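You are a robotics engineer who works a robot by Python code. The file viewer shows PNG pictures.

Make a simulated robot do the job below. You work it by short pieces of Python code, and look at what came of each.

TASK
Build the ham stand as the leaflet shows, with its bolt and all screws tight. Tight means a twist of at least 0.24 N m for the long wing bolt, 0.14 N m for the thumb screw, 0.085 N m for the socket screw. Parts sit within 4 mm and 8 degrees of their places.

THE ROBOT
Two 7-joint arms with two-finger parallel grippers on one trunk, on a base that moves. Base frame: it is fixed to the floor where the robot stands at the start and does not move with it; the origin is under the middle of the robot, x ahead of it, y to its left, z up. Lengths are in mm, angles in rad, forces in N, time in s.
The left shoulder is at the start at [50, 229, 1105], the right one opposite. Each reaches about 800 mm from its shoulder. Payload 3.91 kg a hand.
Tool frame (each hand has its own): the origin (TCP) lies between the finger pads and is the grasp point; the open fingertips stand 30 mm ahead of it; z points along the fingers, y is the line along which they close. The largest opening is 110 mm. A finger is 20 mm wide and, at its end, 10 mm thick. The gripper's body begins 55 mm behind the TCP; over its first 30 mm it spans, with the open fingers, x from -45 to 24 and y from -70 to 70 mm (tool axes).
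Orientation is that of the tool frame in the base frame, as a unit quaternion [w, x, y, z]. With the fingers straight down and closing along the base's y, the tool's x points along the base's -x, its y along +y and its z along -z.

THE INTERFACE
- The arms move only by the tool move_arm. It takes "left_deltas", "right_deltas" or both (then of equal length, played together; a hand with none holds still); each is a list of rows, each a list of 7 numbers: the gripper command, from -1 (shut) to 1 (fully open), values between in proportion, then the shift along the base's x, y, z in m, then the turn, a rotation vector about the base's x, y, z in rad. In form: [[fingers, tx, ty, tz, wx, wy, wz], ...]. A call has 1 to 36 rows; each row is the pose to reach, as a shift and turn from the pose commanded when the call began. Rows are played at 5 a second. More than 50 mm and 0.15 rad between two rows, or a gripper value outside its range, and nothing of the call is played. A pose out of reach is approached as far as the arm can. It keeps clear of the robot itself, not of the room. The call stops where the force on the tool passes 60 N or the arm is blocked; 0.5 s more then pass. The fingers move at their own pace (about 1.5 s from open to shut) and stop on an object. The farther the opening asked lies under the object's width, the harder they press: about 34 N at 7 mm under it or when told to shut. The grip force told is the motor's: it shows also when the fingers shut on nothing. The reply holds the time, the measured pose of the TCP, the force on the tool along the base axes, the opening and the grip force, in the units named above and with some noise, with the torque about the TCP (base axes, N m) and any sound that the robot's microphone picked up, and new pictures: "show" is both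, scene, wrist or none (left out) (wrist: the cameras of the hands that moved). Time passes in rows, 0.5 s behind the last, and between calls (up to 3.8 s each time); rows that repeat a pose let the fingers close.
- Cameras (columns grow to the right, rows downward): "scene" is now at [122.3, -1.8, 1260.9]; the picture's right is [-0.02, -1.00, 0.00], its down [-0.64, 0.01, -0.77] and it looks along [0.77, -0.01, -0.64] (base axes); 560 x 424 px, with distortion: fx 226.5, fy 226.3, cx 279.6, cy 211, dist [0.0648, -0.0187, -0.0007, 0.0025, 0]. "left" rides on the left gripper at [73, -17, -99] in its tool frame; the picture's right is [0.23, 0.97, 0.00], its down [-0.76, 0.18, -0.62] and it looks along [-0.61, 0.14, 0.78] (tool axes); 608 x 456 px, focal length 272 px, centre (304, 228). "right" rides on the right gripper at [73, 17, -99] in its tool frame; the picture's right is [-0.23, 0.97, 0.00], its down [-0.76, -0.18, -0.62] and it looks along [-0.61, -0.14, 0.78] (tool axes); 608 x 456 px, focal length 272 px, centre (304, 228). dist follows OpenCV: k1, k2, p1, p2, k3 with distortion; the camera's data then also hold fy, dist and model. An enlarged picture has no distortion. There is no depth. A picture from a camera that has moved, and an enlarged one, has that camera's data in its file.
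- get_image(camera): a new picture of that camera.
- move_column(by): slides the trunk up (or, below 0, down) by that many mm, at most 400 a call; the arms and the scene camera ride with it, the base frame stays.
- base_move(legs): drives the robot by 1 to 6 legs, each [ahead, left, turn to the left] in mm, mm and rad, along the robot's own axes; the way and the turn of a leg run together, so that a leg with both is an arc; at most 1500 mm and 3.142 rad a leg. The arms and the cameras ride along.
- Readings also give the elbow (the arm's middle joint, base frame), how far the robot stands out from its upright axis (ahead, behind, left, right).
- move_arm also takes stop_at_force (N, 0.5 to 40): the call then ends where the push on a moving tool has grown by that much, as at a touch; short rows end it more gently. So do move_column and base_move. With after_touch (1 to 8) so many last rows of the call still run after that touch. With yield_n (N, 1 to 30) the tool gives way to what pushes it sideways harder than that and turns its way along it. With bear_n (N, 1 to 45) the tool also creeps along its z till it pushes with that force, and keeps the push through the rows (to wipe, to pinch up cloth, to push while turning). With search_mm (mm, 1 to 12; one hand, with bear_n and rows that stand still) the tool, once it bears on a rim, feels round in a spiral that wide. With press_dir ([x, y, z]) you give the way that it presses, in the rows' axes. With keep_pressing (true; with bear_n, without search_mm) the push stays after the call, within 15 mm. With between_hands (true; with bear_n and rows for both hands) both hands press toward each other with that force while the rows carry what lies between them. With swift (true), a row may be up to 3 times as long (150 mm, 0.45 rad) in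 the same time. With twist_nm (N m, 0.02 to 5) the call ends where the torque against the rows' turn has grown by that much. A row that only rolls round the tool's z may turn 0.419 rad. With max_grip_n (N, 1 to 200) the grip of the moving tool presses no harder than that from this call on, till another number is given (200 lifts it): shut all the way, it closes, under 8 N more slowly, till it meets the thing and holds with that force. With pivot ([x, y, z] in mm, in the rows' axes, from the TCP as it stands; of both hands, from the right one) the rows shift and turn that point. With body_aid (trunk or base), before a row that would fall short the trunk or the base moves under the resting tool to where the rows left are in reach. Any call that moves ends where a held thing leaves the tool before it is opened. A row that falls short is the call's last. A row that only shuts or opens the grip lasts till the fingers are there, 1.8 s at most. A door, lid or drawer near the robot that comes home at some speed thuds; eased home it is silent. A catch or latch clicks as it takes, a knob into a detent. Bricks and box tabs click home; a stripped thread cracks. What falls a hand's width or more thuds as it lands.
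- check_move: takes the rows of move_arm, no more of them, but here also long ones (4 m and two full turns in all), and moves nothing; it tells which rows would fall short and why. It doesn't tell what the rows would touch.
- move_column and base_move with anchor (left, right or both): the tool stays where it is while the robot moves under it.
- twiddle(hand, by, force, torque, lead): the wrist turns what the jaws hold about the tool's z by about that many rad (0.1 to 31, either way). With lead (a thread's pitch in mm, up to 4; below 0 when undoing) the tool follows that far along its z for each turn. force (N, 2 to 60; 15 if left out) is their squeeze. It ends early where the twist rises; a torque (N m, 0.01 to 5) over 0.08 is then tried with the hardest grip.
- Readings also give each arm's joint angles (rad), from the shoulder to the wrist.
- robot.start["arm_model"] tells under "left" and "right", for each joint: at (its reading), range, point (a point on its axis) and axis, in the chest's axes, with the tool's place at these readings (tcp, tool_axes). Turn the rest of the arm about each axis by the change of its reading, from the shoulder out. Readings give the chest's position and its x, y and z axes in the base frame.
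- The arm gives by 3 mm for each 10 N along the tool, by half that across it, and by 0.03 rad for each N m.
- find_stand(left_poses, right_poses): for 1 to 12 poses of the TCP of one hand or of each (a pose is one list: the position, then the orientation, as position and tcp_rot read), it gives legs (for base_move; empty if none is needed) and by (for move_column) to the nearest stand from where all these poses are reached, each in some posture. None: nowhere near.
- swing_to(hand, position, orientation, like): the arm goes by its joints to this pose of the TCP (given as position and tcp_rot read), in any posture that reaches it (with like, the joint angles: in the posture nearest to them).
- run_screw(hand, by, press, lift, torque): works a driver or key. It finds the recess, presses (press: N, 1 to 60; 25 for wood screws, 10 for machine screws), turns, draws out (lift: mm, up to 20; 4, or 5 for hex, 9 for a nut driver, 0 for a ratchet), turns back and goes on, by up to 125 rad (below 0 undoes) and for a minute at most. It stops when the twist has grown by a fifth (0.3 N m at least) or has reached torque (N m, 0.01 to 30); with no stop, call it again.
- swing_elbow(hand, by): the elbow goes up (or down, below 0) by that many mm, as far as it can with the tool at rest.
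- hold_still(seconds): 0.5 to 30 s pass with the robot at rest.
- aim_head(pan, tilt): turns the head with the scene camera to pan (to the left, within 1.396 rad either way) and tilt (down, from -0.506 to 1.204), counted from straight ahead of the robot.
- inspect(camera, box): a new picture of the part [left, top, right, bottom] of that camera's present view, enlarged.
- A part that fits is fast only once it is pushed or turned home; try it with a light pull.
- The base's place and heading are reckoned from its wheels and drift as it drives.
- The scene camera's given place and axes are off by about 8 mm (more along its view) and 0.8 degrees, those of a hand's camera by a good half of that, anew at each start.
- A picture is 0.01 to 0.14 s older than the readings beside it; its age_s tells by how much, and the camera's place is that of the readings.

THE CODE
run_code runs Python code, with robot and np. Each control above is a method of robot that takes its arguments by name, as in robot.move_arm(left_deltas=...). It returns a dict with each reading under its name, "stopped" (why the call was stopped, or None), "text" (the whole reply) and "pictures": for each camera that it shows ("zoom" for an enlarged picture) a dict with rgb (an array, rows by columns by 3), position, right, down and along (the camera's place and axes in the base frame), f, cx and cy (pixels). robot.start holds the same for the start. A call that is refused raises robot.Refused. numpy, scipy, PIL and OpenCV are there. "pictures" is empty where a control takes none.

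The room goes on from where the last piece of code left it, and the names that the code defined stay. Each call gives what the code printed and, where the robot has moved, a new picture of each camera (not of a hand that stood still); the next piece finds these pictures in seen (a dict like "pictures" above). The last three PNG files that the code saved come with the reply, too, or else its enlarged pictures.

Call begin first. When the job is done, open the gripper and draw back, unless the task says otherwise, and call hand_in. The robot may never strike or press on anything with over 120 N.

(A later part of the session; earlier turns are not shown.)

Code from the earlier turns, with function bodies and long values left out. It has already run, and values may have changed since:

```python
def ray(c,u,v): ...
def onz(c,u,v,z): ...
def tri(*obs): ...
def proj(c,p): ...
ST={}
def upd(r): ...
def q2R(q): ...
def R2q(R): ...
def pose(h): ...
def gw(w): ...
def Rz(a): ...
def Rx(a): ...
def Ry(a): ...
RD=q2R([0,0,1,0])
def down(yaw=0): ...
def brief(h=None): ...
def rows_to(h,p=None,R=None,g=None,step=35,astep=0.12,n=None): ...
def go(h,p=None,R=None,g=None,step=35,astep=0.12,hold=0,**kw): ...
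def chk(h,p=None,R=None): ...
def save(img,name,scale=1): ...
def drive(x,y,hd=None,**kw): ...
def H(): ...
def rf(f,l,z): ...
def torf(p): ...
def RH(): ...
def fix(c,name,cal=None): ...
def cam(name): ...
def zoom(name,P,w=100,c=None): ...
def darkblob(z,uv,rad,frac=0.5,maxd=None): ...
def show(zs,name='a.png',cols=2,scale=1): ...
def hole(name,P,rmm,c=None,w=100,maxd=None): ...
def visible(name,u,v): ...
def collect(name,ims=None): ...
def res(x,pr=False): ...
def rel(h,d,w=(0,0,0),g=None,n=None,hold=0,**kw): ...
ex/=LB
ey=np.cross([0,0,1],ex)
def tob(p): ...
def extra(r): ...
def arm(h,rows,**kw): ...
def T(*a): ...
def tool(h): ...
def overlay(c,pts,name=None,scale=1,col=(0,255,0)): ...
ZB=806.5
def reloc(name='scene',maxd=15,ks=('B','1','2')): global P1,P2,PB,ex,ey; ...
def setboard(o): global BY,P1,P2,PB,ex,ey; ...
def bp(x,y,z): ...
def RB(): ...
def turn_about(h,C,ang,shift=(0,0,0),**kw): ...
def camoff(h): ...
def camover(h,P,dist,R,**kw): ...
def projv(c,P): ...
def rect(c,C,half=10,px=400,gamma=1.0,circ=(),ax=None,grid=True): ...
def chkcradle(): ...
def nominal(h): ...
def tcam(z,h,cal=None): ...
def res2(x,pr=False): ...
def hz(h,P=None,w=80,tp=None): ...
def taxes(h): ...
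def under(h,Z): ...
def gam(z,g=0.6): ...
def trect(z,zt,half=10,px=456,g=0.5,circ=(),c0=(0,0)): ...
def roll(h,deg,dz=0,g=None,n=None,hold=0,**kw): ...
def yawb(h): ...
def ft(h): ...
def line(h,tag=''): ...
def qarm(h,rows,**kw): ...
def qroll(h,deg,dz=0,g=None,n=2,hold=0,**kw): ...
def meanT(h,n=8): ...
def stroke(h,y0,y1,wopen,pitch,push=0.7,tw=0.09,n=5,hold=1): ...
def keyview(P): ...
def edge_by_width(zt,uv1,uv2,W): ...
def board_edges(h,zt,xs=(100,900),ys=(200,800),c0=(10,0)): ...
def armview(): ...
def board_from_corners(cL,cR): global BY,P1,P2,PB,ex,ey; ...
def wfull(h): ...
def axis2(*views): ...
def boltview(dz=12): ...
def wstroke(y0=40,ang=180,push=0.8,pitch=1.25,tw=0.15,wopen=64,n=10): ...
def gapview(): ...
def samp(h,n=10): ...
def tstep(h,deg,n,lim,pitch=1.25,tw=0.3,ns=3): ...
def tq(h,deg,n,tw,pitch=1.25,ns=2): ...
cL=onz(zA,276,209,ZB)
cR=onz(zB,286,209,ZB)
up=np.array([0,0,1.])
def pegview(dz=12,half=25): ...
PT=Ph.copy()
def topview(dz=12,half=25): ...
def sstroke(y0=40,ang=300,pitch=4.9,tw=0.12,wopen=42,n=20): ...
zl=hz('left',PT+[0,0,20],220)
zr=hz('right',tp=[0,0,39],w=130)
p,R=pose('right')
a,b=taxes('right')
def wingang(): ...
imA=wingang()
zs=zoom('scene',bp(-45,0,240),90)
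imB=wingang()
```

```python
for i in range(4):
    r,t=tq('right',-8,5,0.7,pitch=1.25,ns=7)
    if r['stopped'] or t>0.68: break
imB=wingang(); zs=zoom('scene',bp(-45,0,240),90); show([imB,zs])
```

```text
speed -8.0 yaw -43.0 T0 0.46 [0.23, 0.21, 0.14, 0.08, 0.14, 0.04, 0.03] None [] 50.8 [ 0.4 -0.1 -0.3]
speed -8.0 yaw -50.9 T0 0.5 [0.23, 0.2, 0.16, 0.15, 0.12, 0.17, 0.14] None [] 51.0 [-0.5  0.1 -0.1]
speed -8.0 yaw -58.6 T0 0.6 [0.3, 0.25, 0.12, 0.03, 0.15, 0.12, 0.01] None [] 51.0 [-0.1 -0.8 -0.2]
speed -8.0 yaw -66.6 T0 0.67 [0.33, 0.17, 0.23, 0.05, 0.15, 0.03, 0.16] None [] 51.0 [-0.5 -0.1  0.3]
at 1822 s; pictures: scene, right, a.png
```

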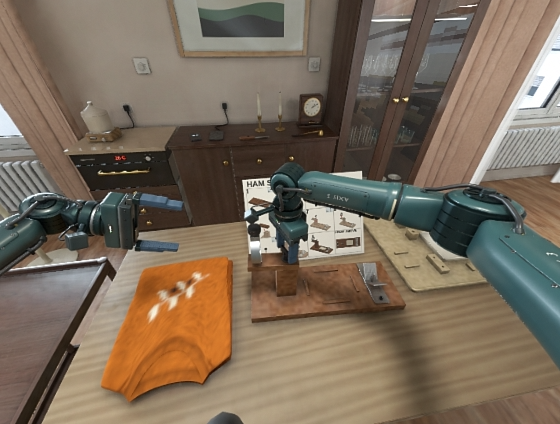

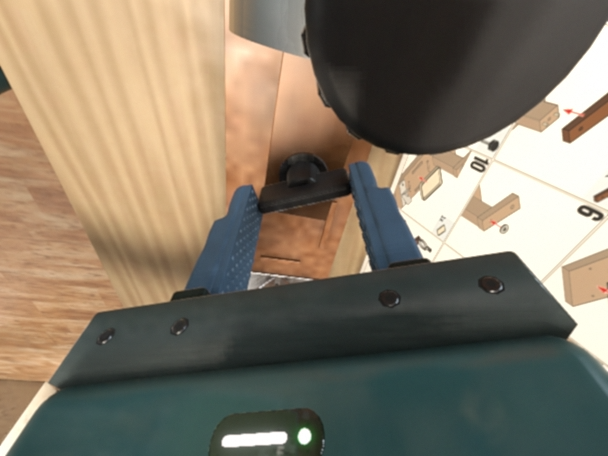

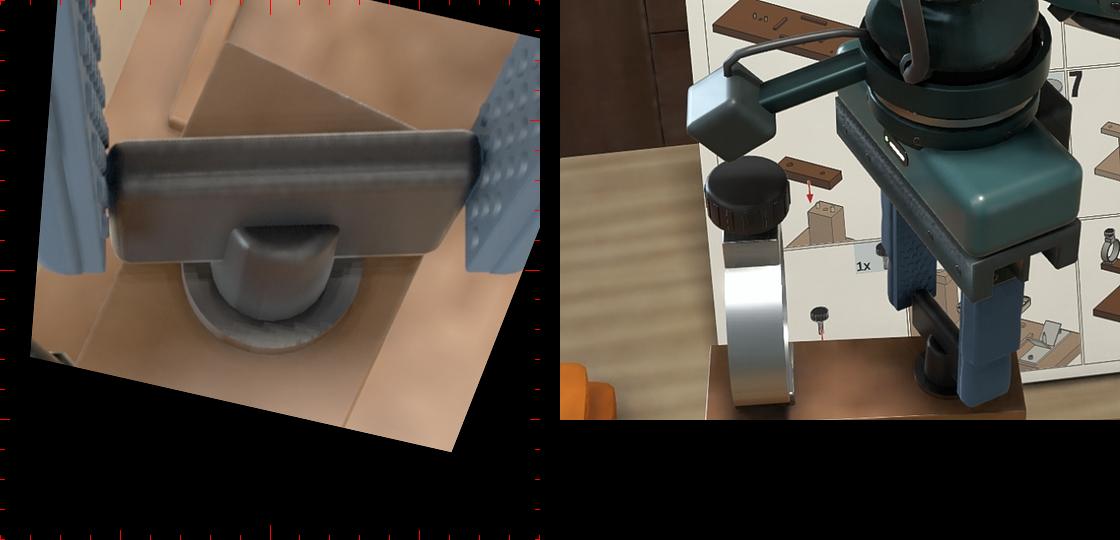

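```python
qroll('right',0,0,g=gw(64),n=1,hold=1)
r=rel('right',[0,0,60],n=4,stop_at_force=5); r=rel('right',[0,0,60],n=2); line('right')
go('right',bp(130,-60,330),RB()*RD)
Rc2=RB()*Rz(-25)*Rx(80)*RD
chk('right',bp(95,-45,150),Rc2)
go('right',bp(150,-70,250),Rc2,g=1)
go('right',bp(95,-45,150),Rc2,hold=1); line('right')
zr1=hz('right',bp(0,0,150),110); zr2=hz('right',bp(20,-20,121),110); zr3=hz('right',bp(20,-20,0),130)
show([zr1,zr2,zr3])
```

```text
yaw -68.2 [1018.  -486.8 1117.7] open 64.3 F [-0.4  0.5  0.2] T [-0.02 -0.02 -0.02]
every row is in reach
 yaw -26.1 [1047.1 -386.6  955.3] open 109.7 F [ 0.8 -0.7 -0.2] T [-0.03  0.    0.02]
at 1834 s; pictures: scene, right, a.png
```

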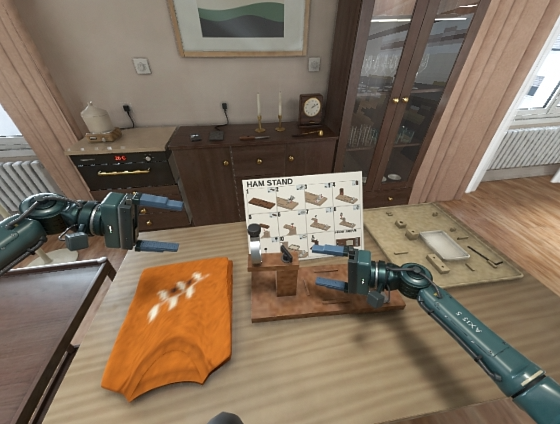

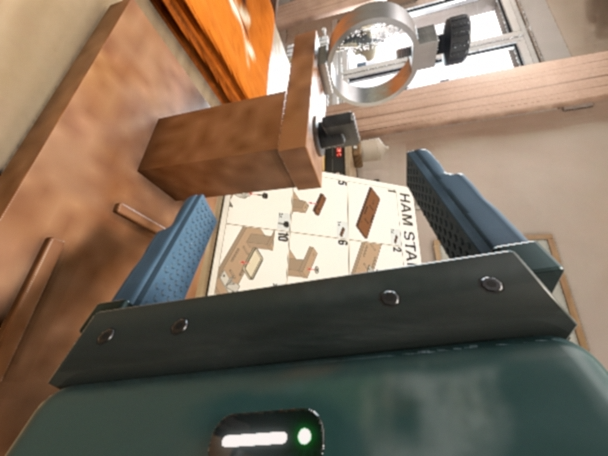

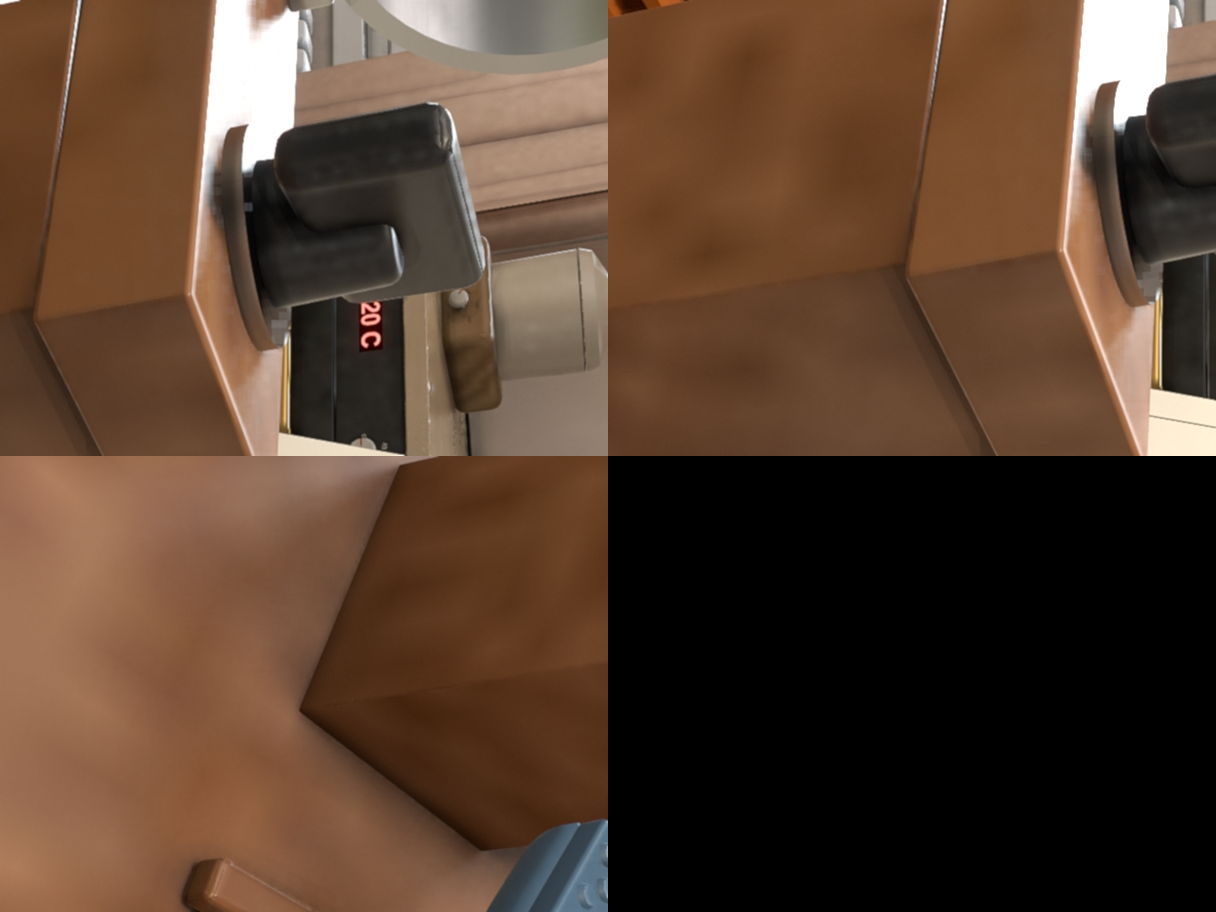

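```python
go('right',bp(170,-80,270),Rc2)
go('right',rf(380,-270,1120),RH()*RD,g=1)
p,R=pose('left'); go('left',p+[0,0,50]+(rf(-60,40,0)-rf(0,0,0)),None)
go('left',rf(360,270,1150),RH()*RD)
c=cam('scene')
PD=onz(c,444,243,800); print(torf(PD),tob(PD))
dl=float(torf(PD)[1]+225)
r=upd(robot.base_move(legs=[[0,dl,0]])); print(r['stopped'],ST['robot x, y, heading'],extra(r))
r=upd(robot.aim_head(pan=-0.2,tilt=0.7))
go('right',rf(400,-400,1100),RH()*RD)
c=cam('scene'); zs=zoom('scene',PD,90); show([zs])
```

```text
[ 636.341 -720.337  800.   ] [605.499 144.529  -6.5  ]
None [1465.8, -0.7, -2.945] []
at 1849 s; pictures: scene, right, left, a.png
```

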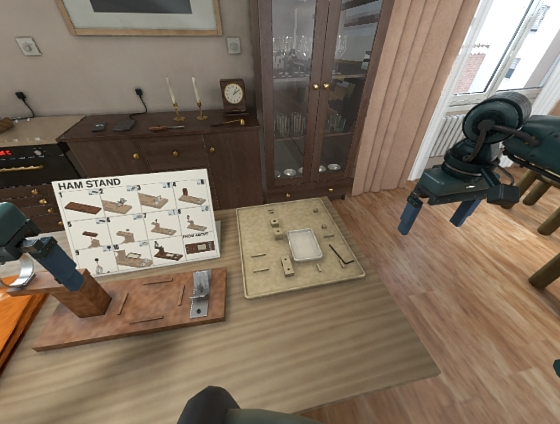

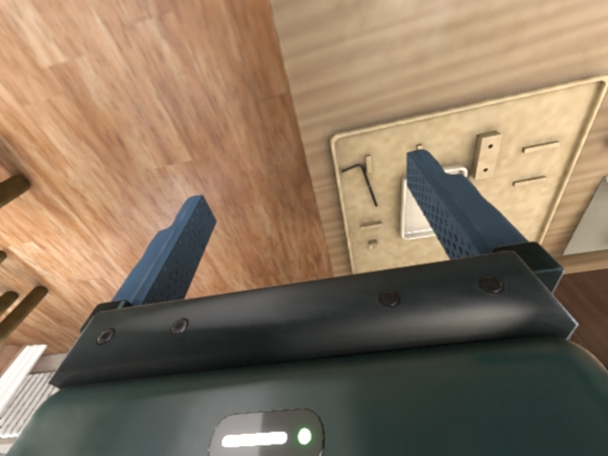

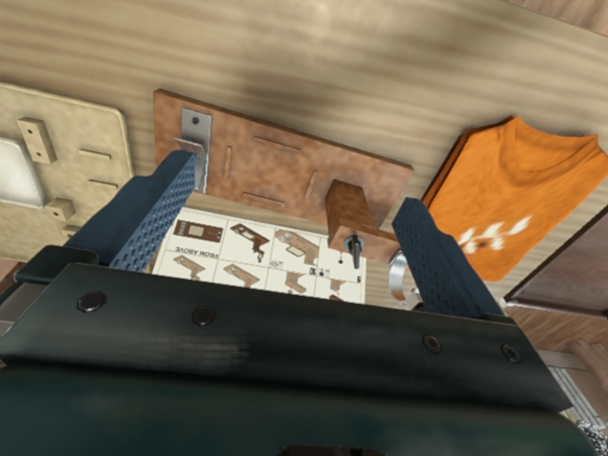

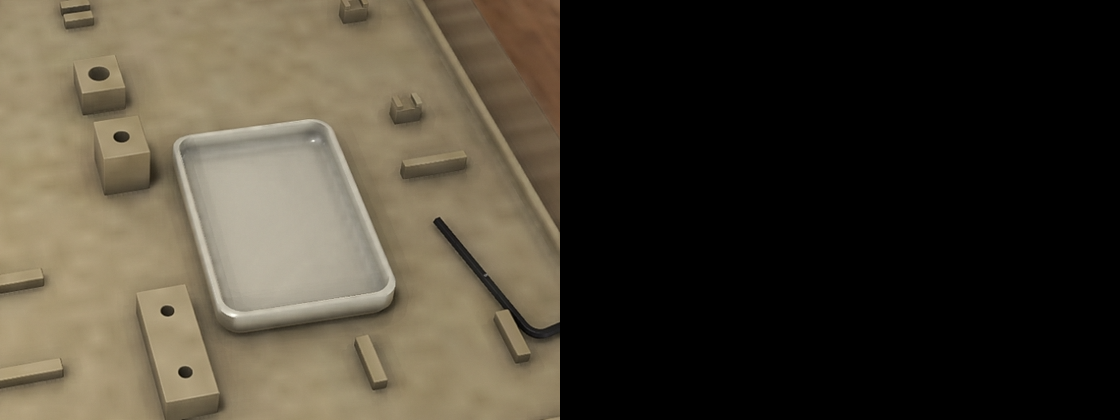

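```python
Q=[onz(zs,u,v,800) for u,v in [(171,136),(328,117),(400,293),(219,318)]]
print([torf(q) for q in Q]); PD=np.mean(Q,0); print(torf(PD),[np.linalg.norm(Q[i]-Q[(i+1)%4]) for i in range(4)])
print(ST['chest position'],ST['trunk travel left (down, up)'])
chk('right',np.r_[PD[:2],820],RH()*RD)
```

```text
[array([ 713.995, -175.773,  800.   ]), array([ 709.752, -274.755,  800.   ]), array([ 570.632, -269.963,  800.   ]), array([ 575.009, -169.188,  800.   ])]
[ 642.347 -222.42   800.   ] [np.float64(99.07375303559002), np.float64(139.20220818311523), np.float64(100.87062762806418), np.float64(139.14165858007783)]
[1462.7, -1.9, 1246.4] [-469.0, 34.0]
right hand would fall short: row 8 (row 8: joint 7 at its end (1 is at the shoulder); short by 31.0 mm and 0.0 rad; the last pose is in reach with the trunk moved by -100.0 mm; with body_aid the robot looks for a place from which the rows are in reach)
at 1849 s; pictures: scene
```

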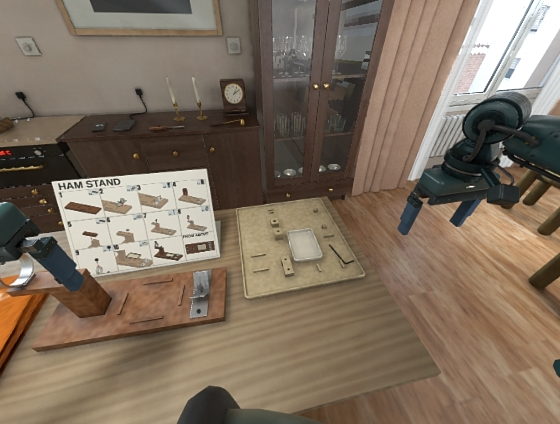

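```python
go('right',rf(480,-260,1120),RH()*RD,g=1)
r=upd(robot.move_column(by=-130)); print(r['stopped'],ST['chest position'])
ang=np.degrees(np.arctan2(torf(Q[0]+Q[1]-Q[2]-Q[3]+PD)[1]-torf(PD)[1],torf(Q[0]+Q[1]-Q[2]-Q[3]+PD)[0]-torf(PD)[0])); print(ang)
RDt=RH()*Rz(ang)*RD
chk('right',np.r_[PD[:2],820],RDt)
go('right',np.r_[PD[:2],900],RDt,hold=1); line('right'); print(ST['right_joint angles'])
zr=hz('right',PD,330); p,R=pose('right')
zs=zoom('scene',PD+[0,0,10],100)
show([trect(zr,p[2]-800,85,600,0.9),zs])
```

```text
None [1462.7, -2.5, 1120.5]
-2.342613744239345
every row is in reach
 yaw 1.6 [794.7  92.9 901.2] open 109.7 F [-0.2 -0.5 -0.6] T [ 0.03 -0.01 -0.02]
[1.447, 0.316, -1.347, 0.679, -1.791, 1.593, -2.761]
at 1855 s; pictures: scene, right, left, a.png
```

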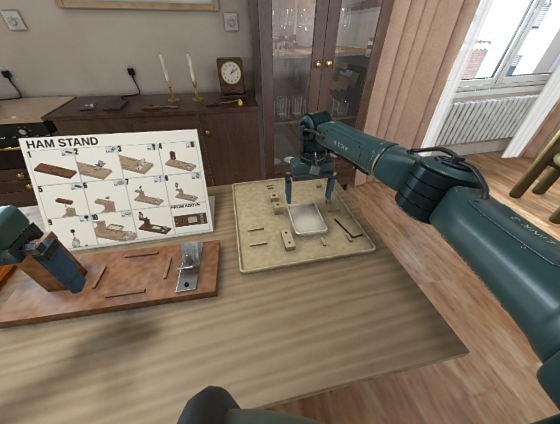

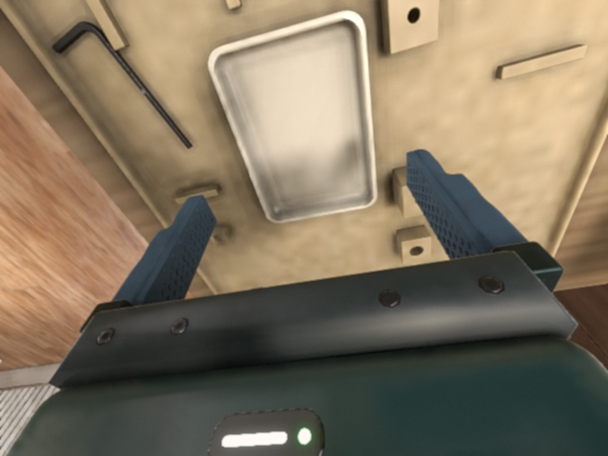

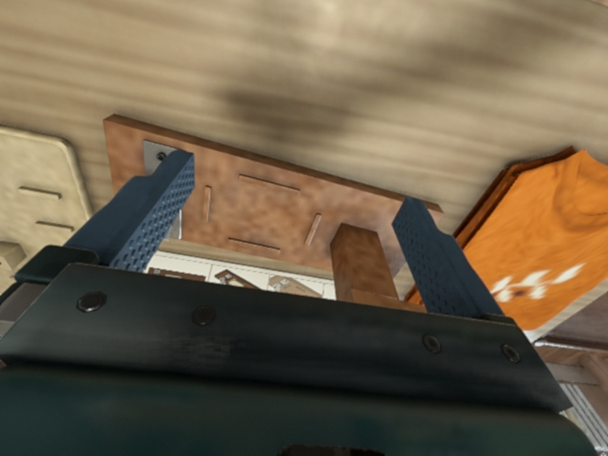

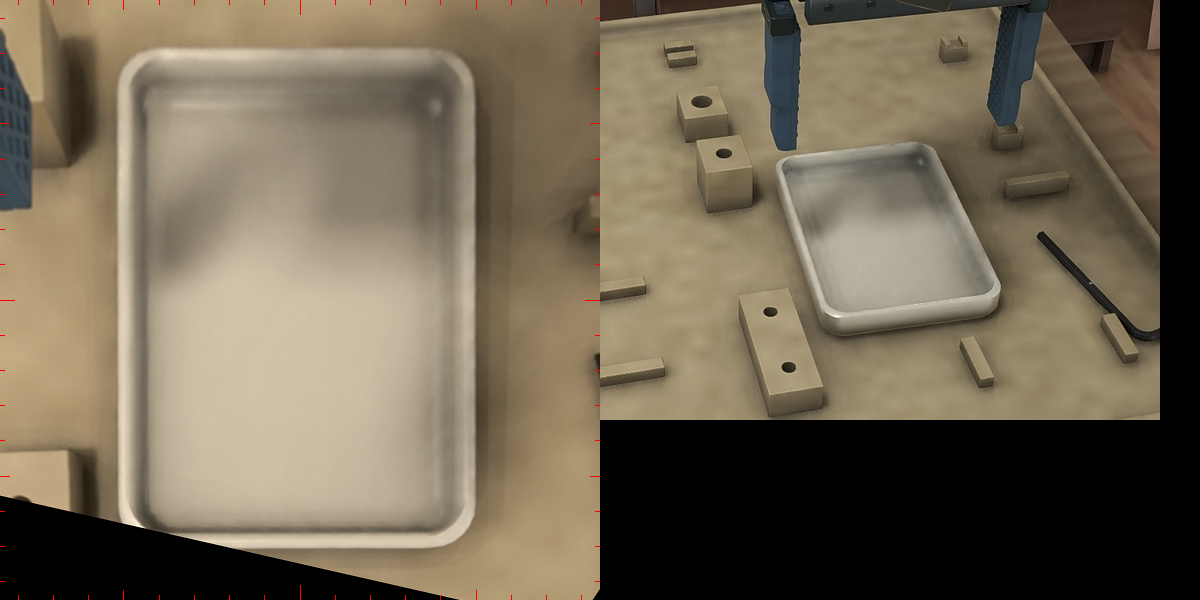

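```python
a,b=taxes('right'); rel('right',-1.2*a-0.4*b,n=1)
p,R=pose('right'); rel('right',[0,0,840-p[2]],n=3,hold=1); line('right')
zr=hz('right',tp=[0,0,38],w=420); p,R=pose('right')
zs=zoom('scene',PD+[0,0,10],70)
show([trect(zr,p[2]-803,80,600,0.9),zs])
```

```text
yaw 1.6 [794.7  91.4 838.1] open 109.7 F [ 0.8 -0.4 -0.6] T [-0.01  0.02  0.01]
at 1856 s; pictures: scene, right, a.png
```

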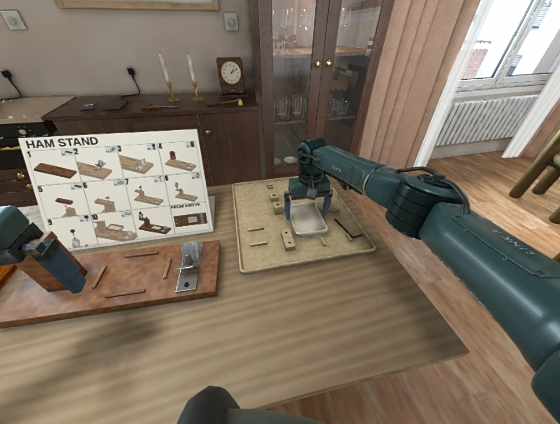

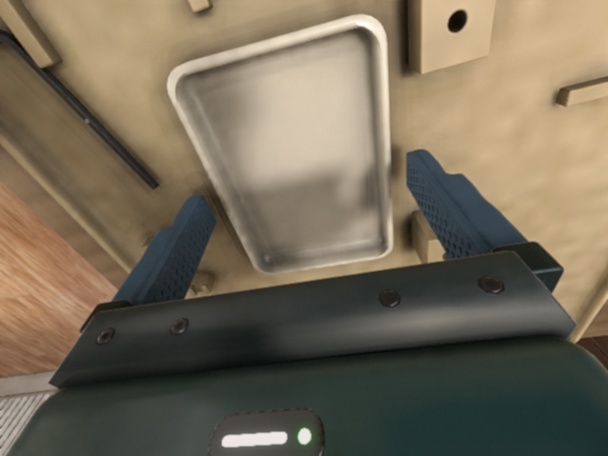

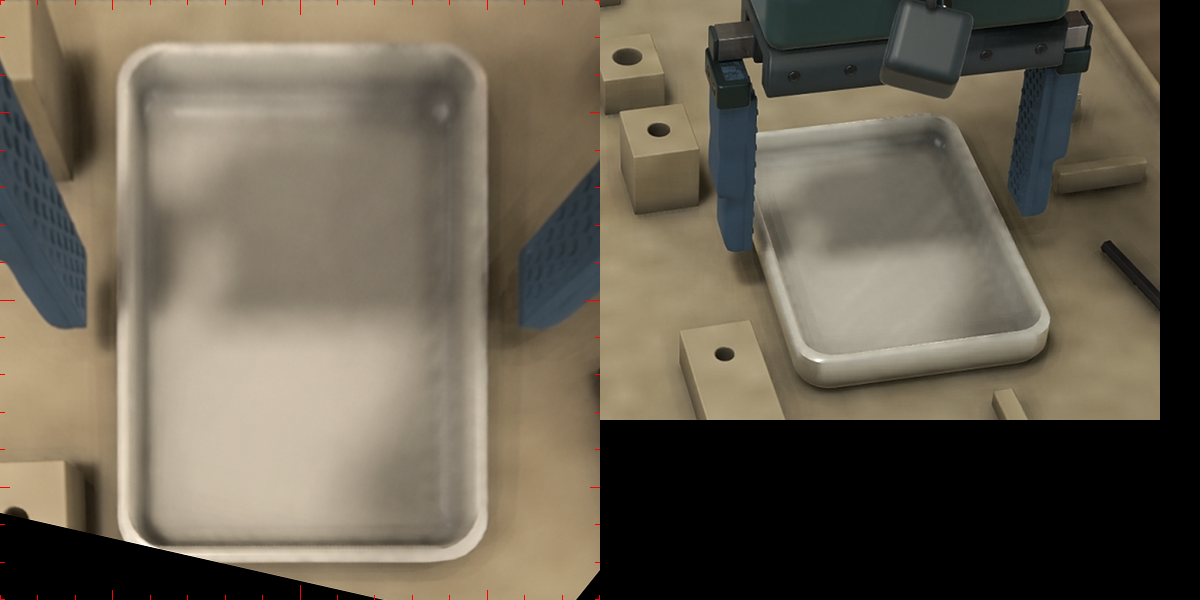

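```python
a,b=taxes('right'); rel('right',0.8*a+0.4*b,n=1)
r=rel('right',[0,0,-15.5],n=5,hold=1,stop_at_force=3); line('right')
if not r['stopped']:
    qroll('right',0,0,g=-1,n=1,hold=4,max_grip_n=20); line('right')
    zs0=zoom('scene',PD+[0,0,10],70); ZPICK=pose('right')[0][2]
    r=rel('right',[0,0,12],n=4,hold=2,stop_at_force=8); line('right')
    zr=hz('right',tp=[0,0,22],w=460); zs=zoom('scene',PD+[0,0,10],70)
    show([zs0,zs,trect(zr,22,80,560,0.9)])
```

```text
yaw 1.6 [794.7  92.  824.6] open 109.7 F [0.2 0.3 0.2] T [0.01 0.02 0.  ]
 yaw 1.6 [794.5  91.7 824.6] open 99.7 F [ 0.3 -0.5  0.5] T [-0.01  0.1   0.03]
 yaw 1.6 [793.5  91.6 834.8] open 99.7 F [-0.8 -0.3 -1.8] T [-0.01  0.02  0.02]
at 1861 s; pictures: scene, right, a.png
```

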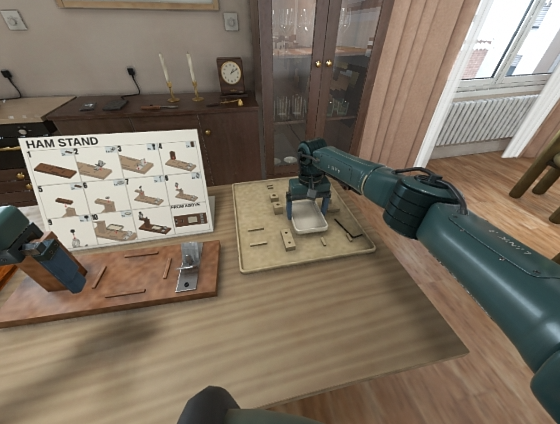

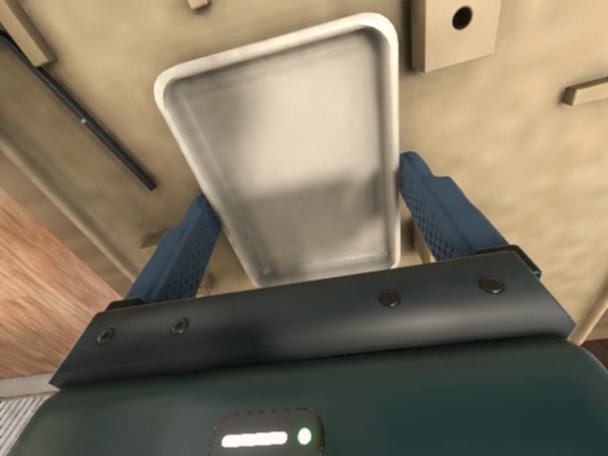

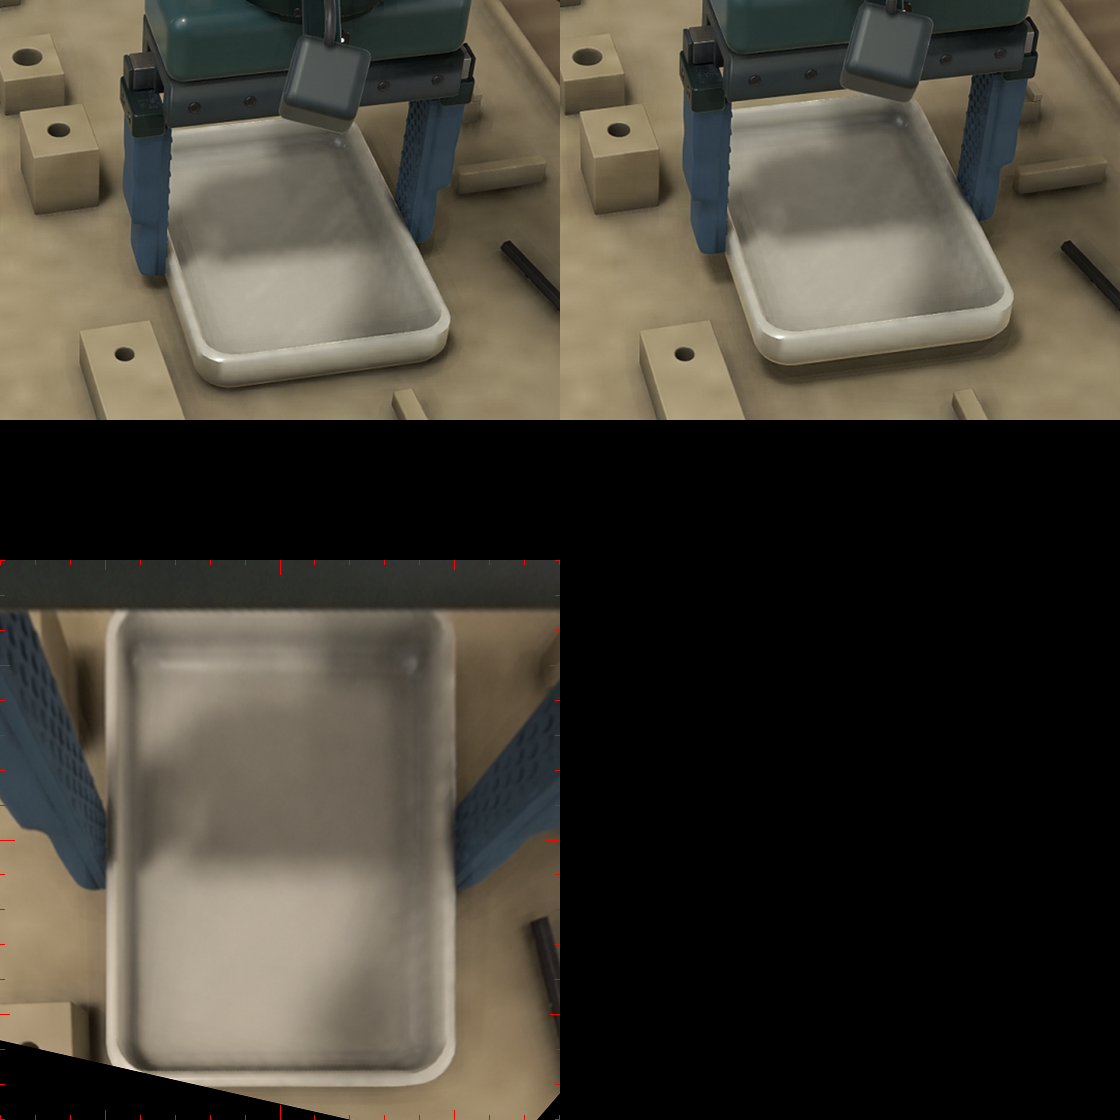

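```python
rel('right',[0,0,90],n=5)
go('right',rf(430,-240,990),RH()*RD,step=25); line('right')
r=upd(robot.move_column(by=120)); print(r['stopped'],ST['chest position'])
dl=float(torf(bp(140,0,0))[1]+170); print(dl)
r=upd(robot.base_move(legs=[[0,dl,0]])); print(r['stopped'],ST['robot x, y, heading'],extra(r))
r=upd(robot.aim_head(pan=-0.2,tilt=0.7))
go('right',rf(380,-380,1120),RH()*RD,step=25); line('right')
c=cam('scene')
zA=zoom('scene',cL,40); zB=zoom('scene',cR,40); show([zA,zB])
```

```text
yaw 3.2 [997.6 151.1 990.6] open 99.7 F [-0.3  0.8 -1.9] T [ 0.01  0.   -0.01]
None [1463.9, -2.8, 1238.9]
418.72089475907364
None [1546.7, -419.4, -2.94] []
 yaw 3.7 [1098.3 -123.8 1122.6] open 99.7 F [ 0.3 -0.6 -2.4] T [ 0.   -0.01 -0.02]
at 1874 s; pictures: scene, right, left, a.png
```

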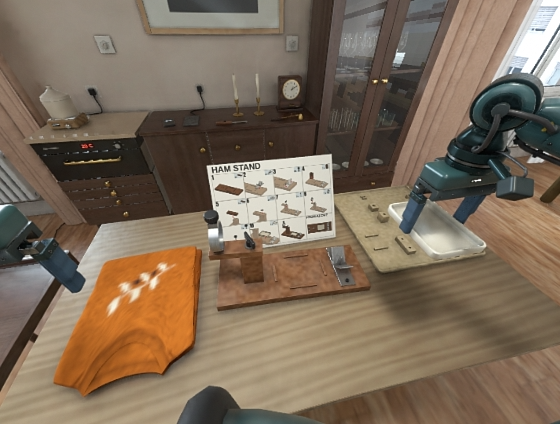

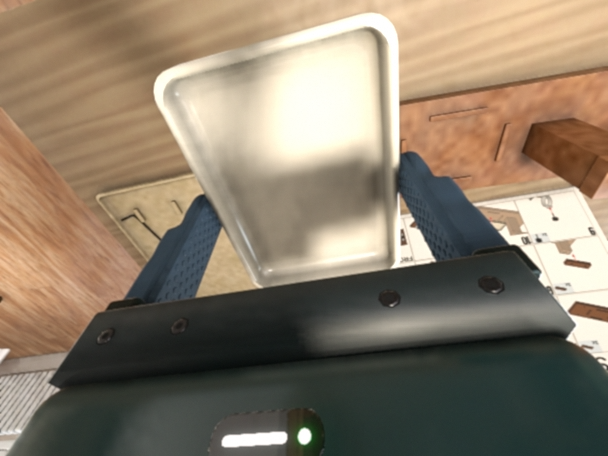

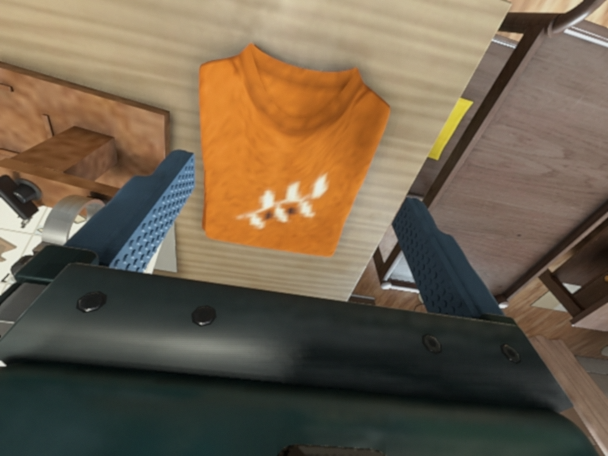

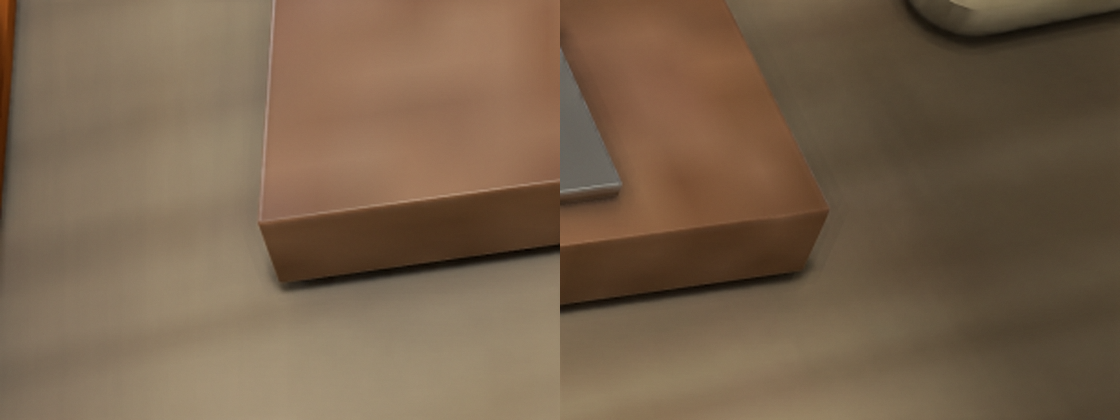

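```python
cL=onz(zA,259,223,ZB); cR=onz(zB,269,211,ZB); board_from_corners(cL,cR)
zs=zoom('scene',bp(140,0,3),90)
show([rect(zs,bp(140,0,5),90,900,0.8)],cols=1)
```

```text
len 439.0119153285612 yaw -3.7301779266930453 [530.712 -35.952 806.5  ]
at 1874 s; pictures: a.png
```

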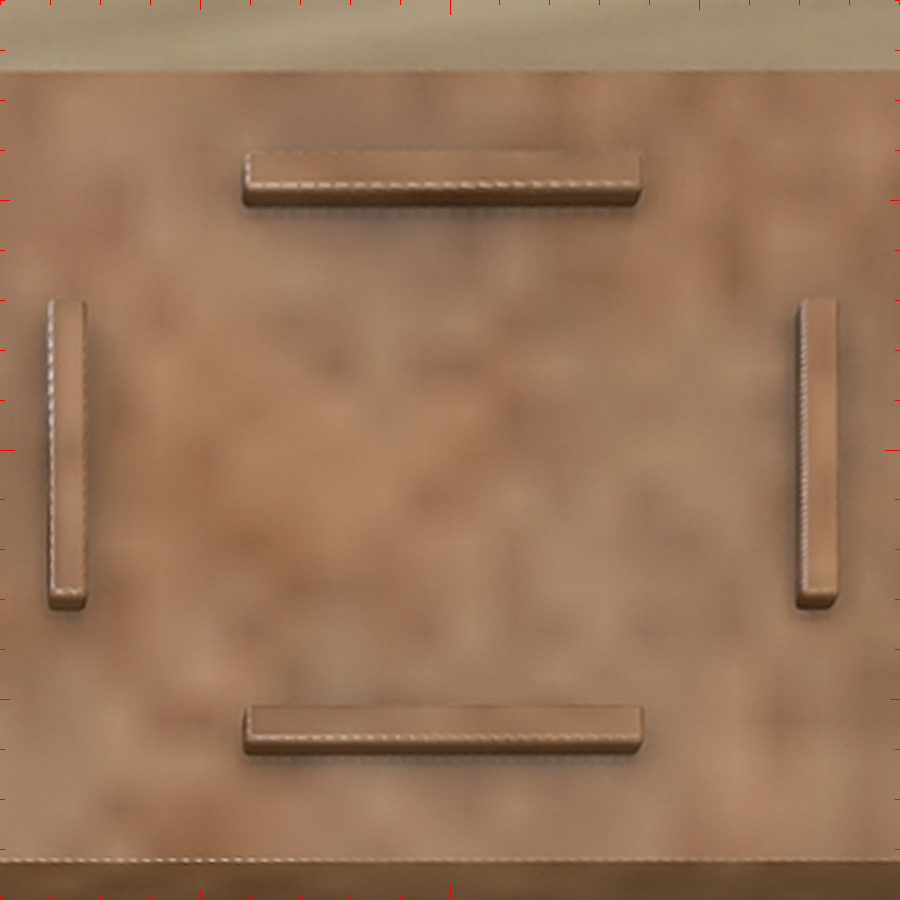

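```python
go('right',rf(410,-280,1050),RH()*RD,step=25)
print(ST['right_joint angles'])
y=yawb('right'); roll('right',-270-y,n=24,hold=1); line('right'); print(ST['right_joint angles'])
RT=RB()*Rz(90)*RD; PTr=bp(139,0.8,0)
chk('right',np.r_[PTr[:2],845],RT)
go('right',np.r_[PTr[:2],1000],RT,step=25)
go('right',np.r_[PTr[:2],885],RT,step=25,hold=1); line('right'); print(ST['right_joint angles'])
zs=zoom('scene',bp(140,0,15),100); zr=hz('right',tp=[0,0,50],w=460); p,R=pose('right')
show([zs,trect(zr,p[2]-ZB-5,90,560,0.9)])
```

```text
[1.288, 1.093, -1.244, 2.005, -1.663, 1.691, -2.258]
 yaw 89.9 [1089.2 -227.4 1047.6] open 99.7 F [ 0.  -1.  -0.9] T [ 0.01  0.01 -0.01]
[1.222, 1.084, -1.157, 2.004, -1.672, 1.721, 2.512]
every row is in reach
 yaw 90.2 [1001.  -352.8  882.6] open 99.7 F [-0.5 -0.3 -1.8] T [-0.02 -0.01 -0.02]
[1.084, 0.531, -1.333, 1.337, -1.967, 1.452, 2.409]
at 1884 s; pictures: scene, right, a.png
```

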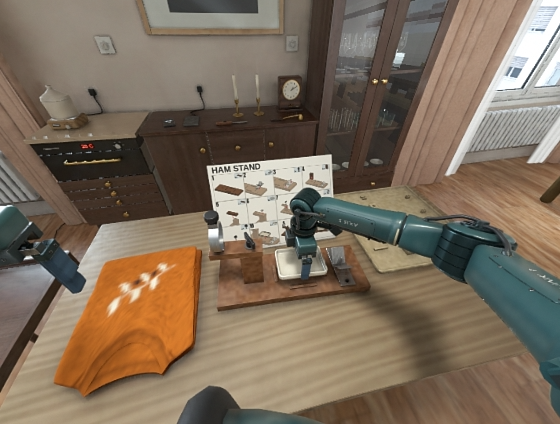

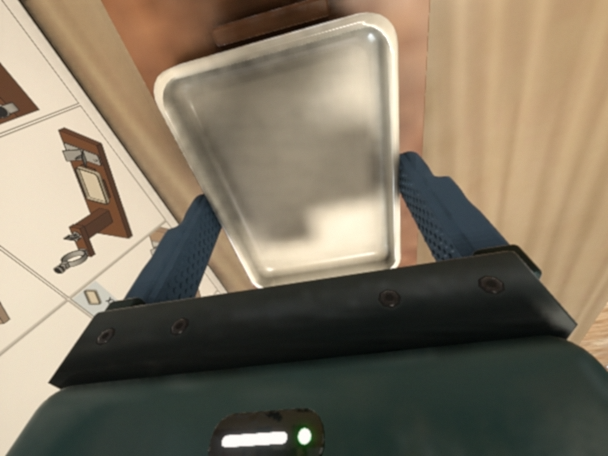

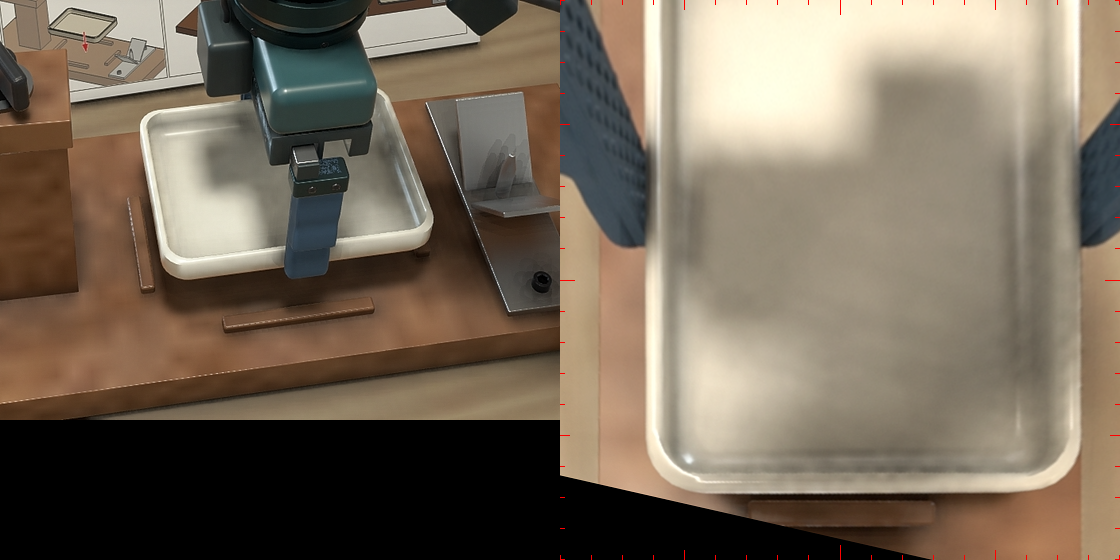

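```python
a,b=taxes('right'); rel('right',0.5*a+0.5*b,n=1)
p,R=pose('right'); rel('right',[0,0,855-p[2]],n=4,hold=1,stop_at_force=4); line('right')
zs=zoom('scene',bp(140,0,15),90); zr=hz('right',tp=[30,0,38],w=420); p,R=pose('right')
show([rect(zs,bp(139,0,5),90,600,0.8),trect(zr,p[2]-ZB-5,90,600,0.9)])
```

```text
yaw 90.2 [1001.5 -352.4  854.4] open 99.7 F [-0.3  0.  -2.4] T [ 0.03 -0.01 -0.01]
at 1886 s; pictures: scene, right, a.png
```

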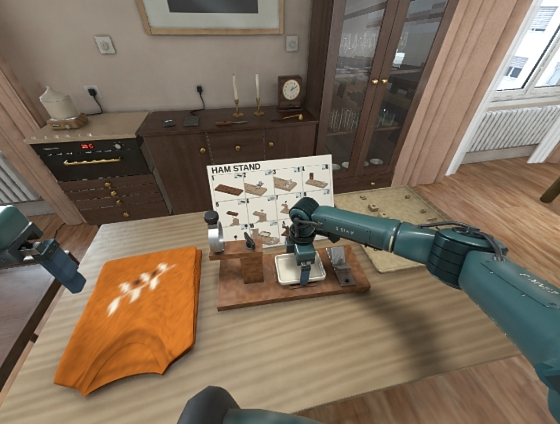

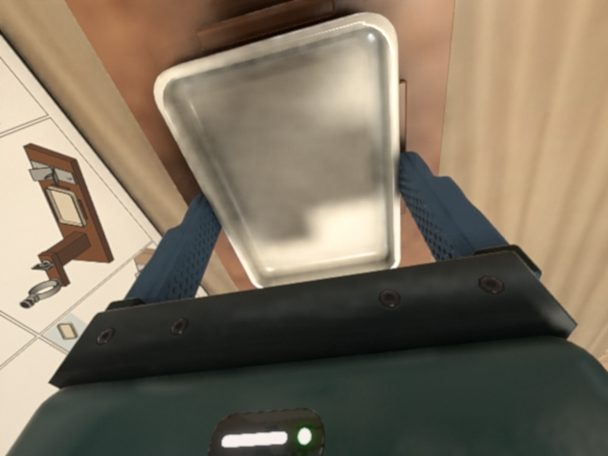

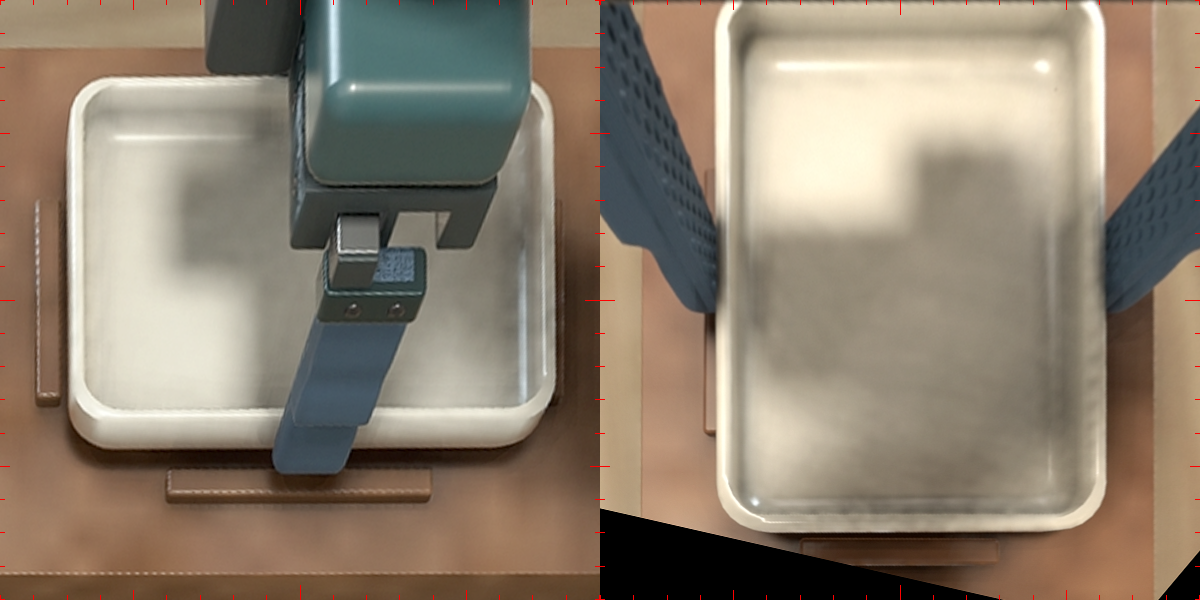

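```python
a,b=taxes('right'); rel('right',-0.2*a+0.2*b,n=1)
r=rel('right',[0,0,-13],n=16,hold=1,stop_at_force=4); line('right')
zs=zoom('scene',bp(140,0,10),90); zr=hz('right',tp=[30,0,38],w=420); p,R=pose('right')
show([zs,trect(zr,p[2]-ZB-5,90,560,0.9)])
```

```text
>> ["stopped in row 12 (right hand): the force on the tool changed by as much as was asked; the commanded pose now lies on the row's line, as far along as the tool got"]
STOP: stopped in row 12 (right hand): the force on the tool changed by as much as was asked; the commanded pose now lies on the row's line, as far along as the tool got
 yaw 90.2 [1000.2 -353.7  849.3] open 99.7 F [0.2 1.2 1. ] T [-0.06  0.06  0.01]
at 1889 s; pictures: scene, right, a.png
```

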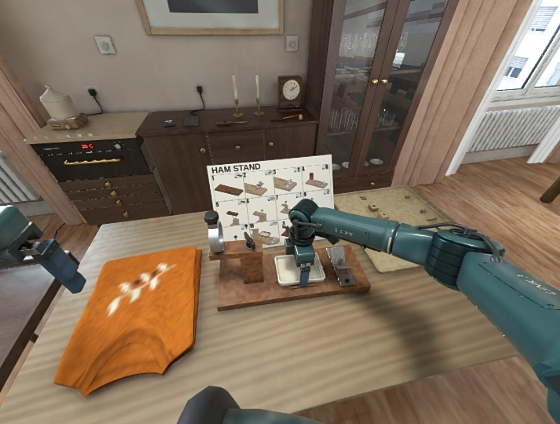

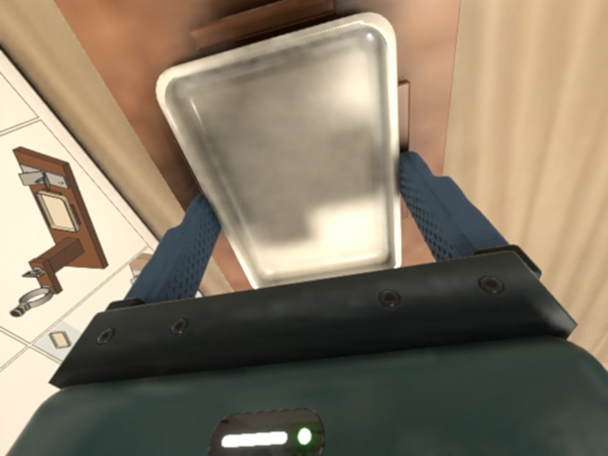

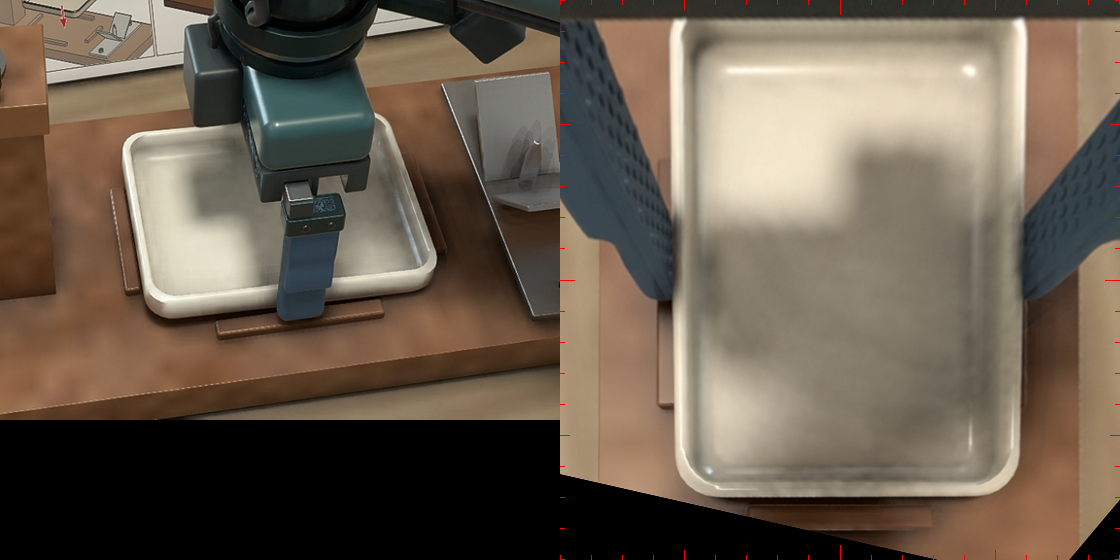

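```python
rel('right',[0,0,1.5],n=1,hold=1)
rel('right',1.6*ex,n=2,hold=2); line('right')
r=rel('right',[0,0,-8],n=16,hold=1,stop_at_force=4); line('right')
zs=zoom('scene',bp(140,0,10),90); zr=hz('right',tp=[30,0,38],w=420); p,R=pose('right')
show([zs,trect(zr,p[2]-ZB-5,90,560,0.9)])
```

```text
yaw 90.2 [1001.2 -352.4  849.5] open 99.7 F [ 0.1  0.  -1.5] T [ 0.   -0.03 -0.03]
  >> ["stopped in row 14 (right hand): the force on the tool changed by as much as was asked; the commanded pose now lies on the row's line, as far along as the tool got"]
STOP: stopped in row 14 (right hand): the force on the tool changed by as much as was asked; the commanded pose now lies on the row's line, as far along as the tool got
 yaw 90.2 [ 999.6 -353.1  846.1] open 99.7 F [ 0.1 -0.7  0.6] T [-0.09  0.05 -0.02]
at 1894 s; pictures: scene, right, a.png
```

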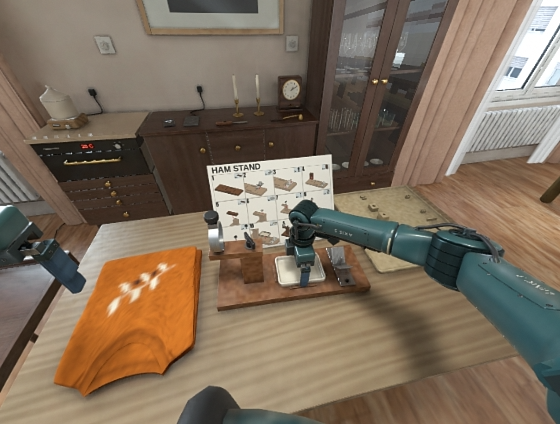

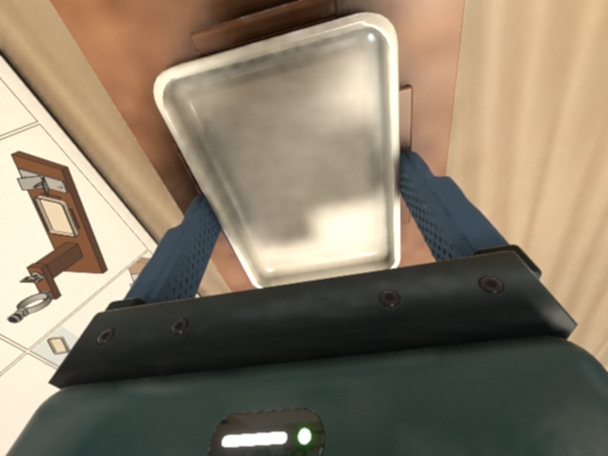

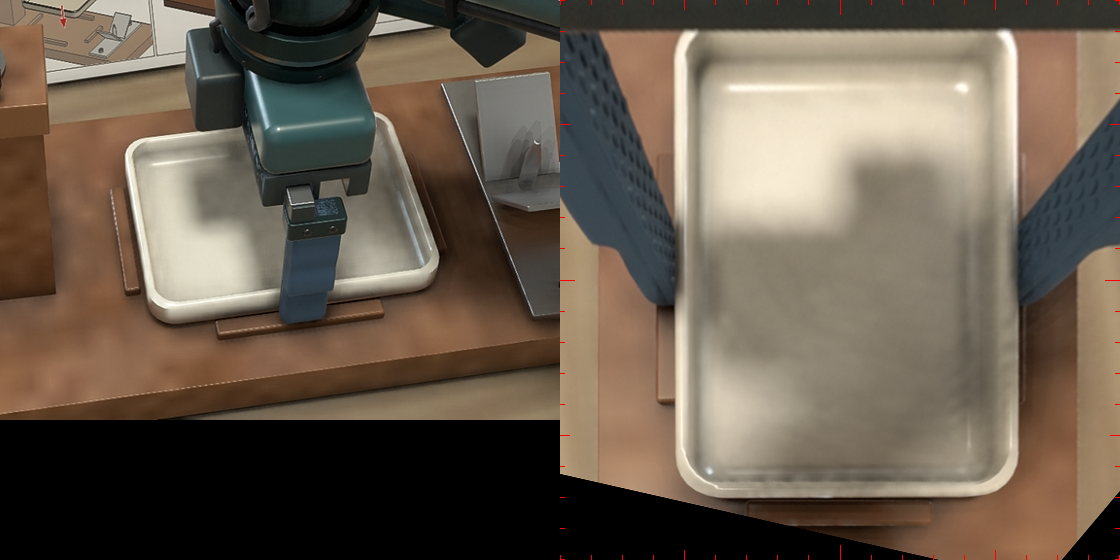

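```python
qroll('right',0,0,g=1,n=1,hold=2,max_grip_n=200); line('right')
r=rel('right',[0,0,30],n=5,hold=1,stop_at_force=4); line('right')
r=rel('right',[0,0,110],n=4,hold=1)
zr=hz('right',bp(139,0,10),330); p,R=pose('right')
im1=trect(zr,p[2]-ZB-5,95,600,0.9)
go('right',rf(400,-330,1080),None); line('right')
zs=zoom('scene',bp(140,0,10),90)
show([im1,zs])
```

```text
yaw 90.0 [ 999.6 -353.1  846.1] open 110.1 F [-0.2 -0.6  0. ] T [ 0.01 -0.01 -0.01]
 yaw 90.2 [1000.4 -353.4  875.5] open 110.1 F [ 0.3 -0.4  0. ] T [ 0.01 -0.01 -0.01]
 yaw 90.2 [1087.8 -177.  1077.5] open 110.1 F [ 0.7  0.3 -0.2] T [ 0.    0.   -0.01]
at 1900 s; pictures: scene, right, a.png
```

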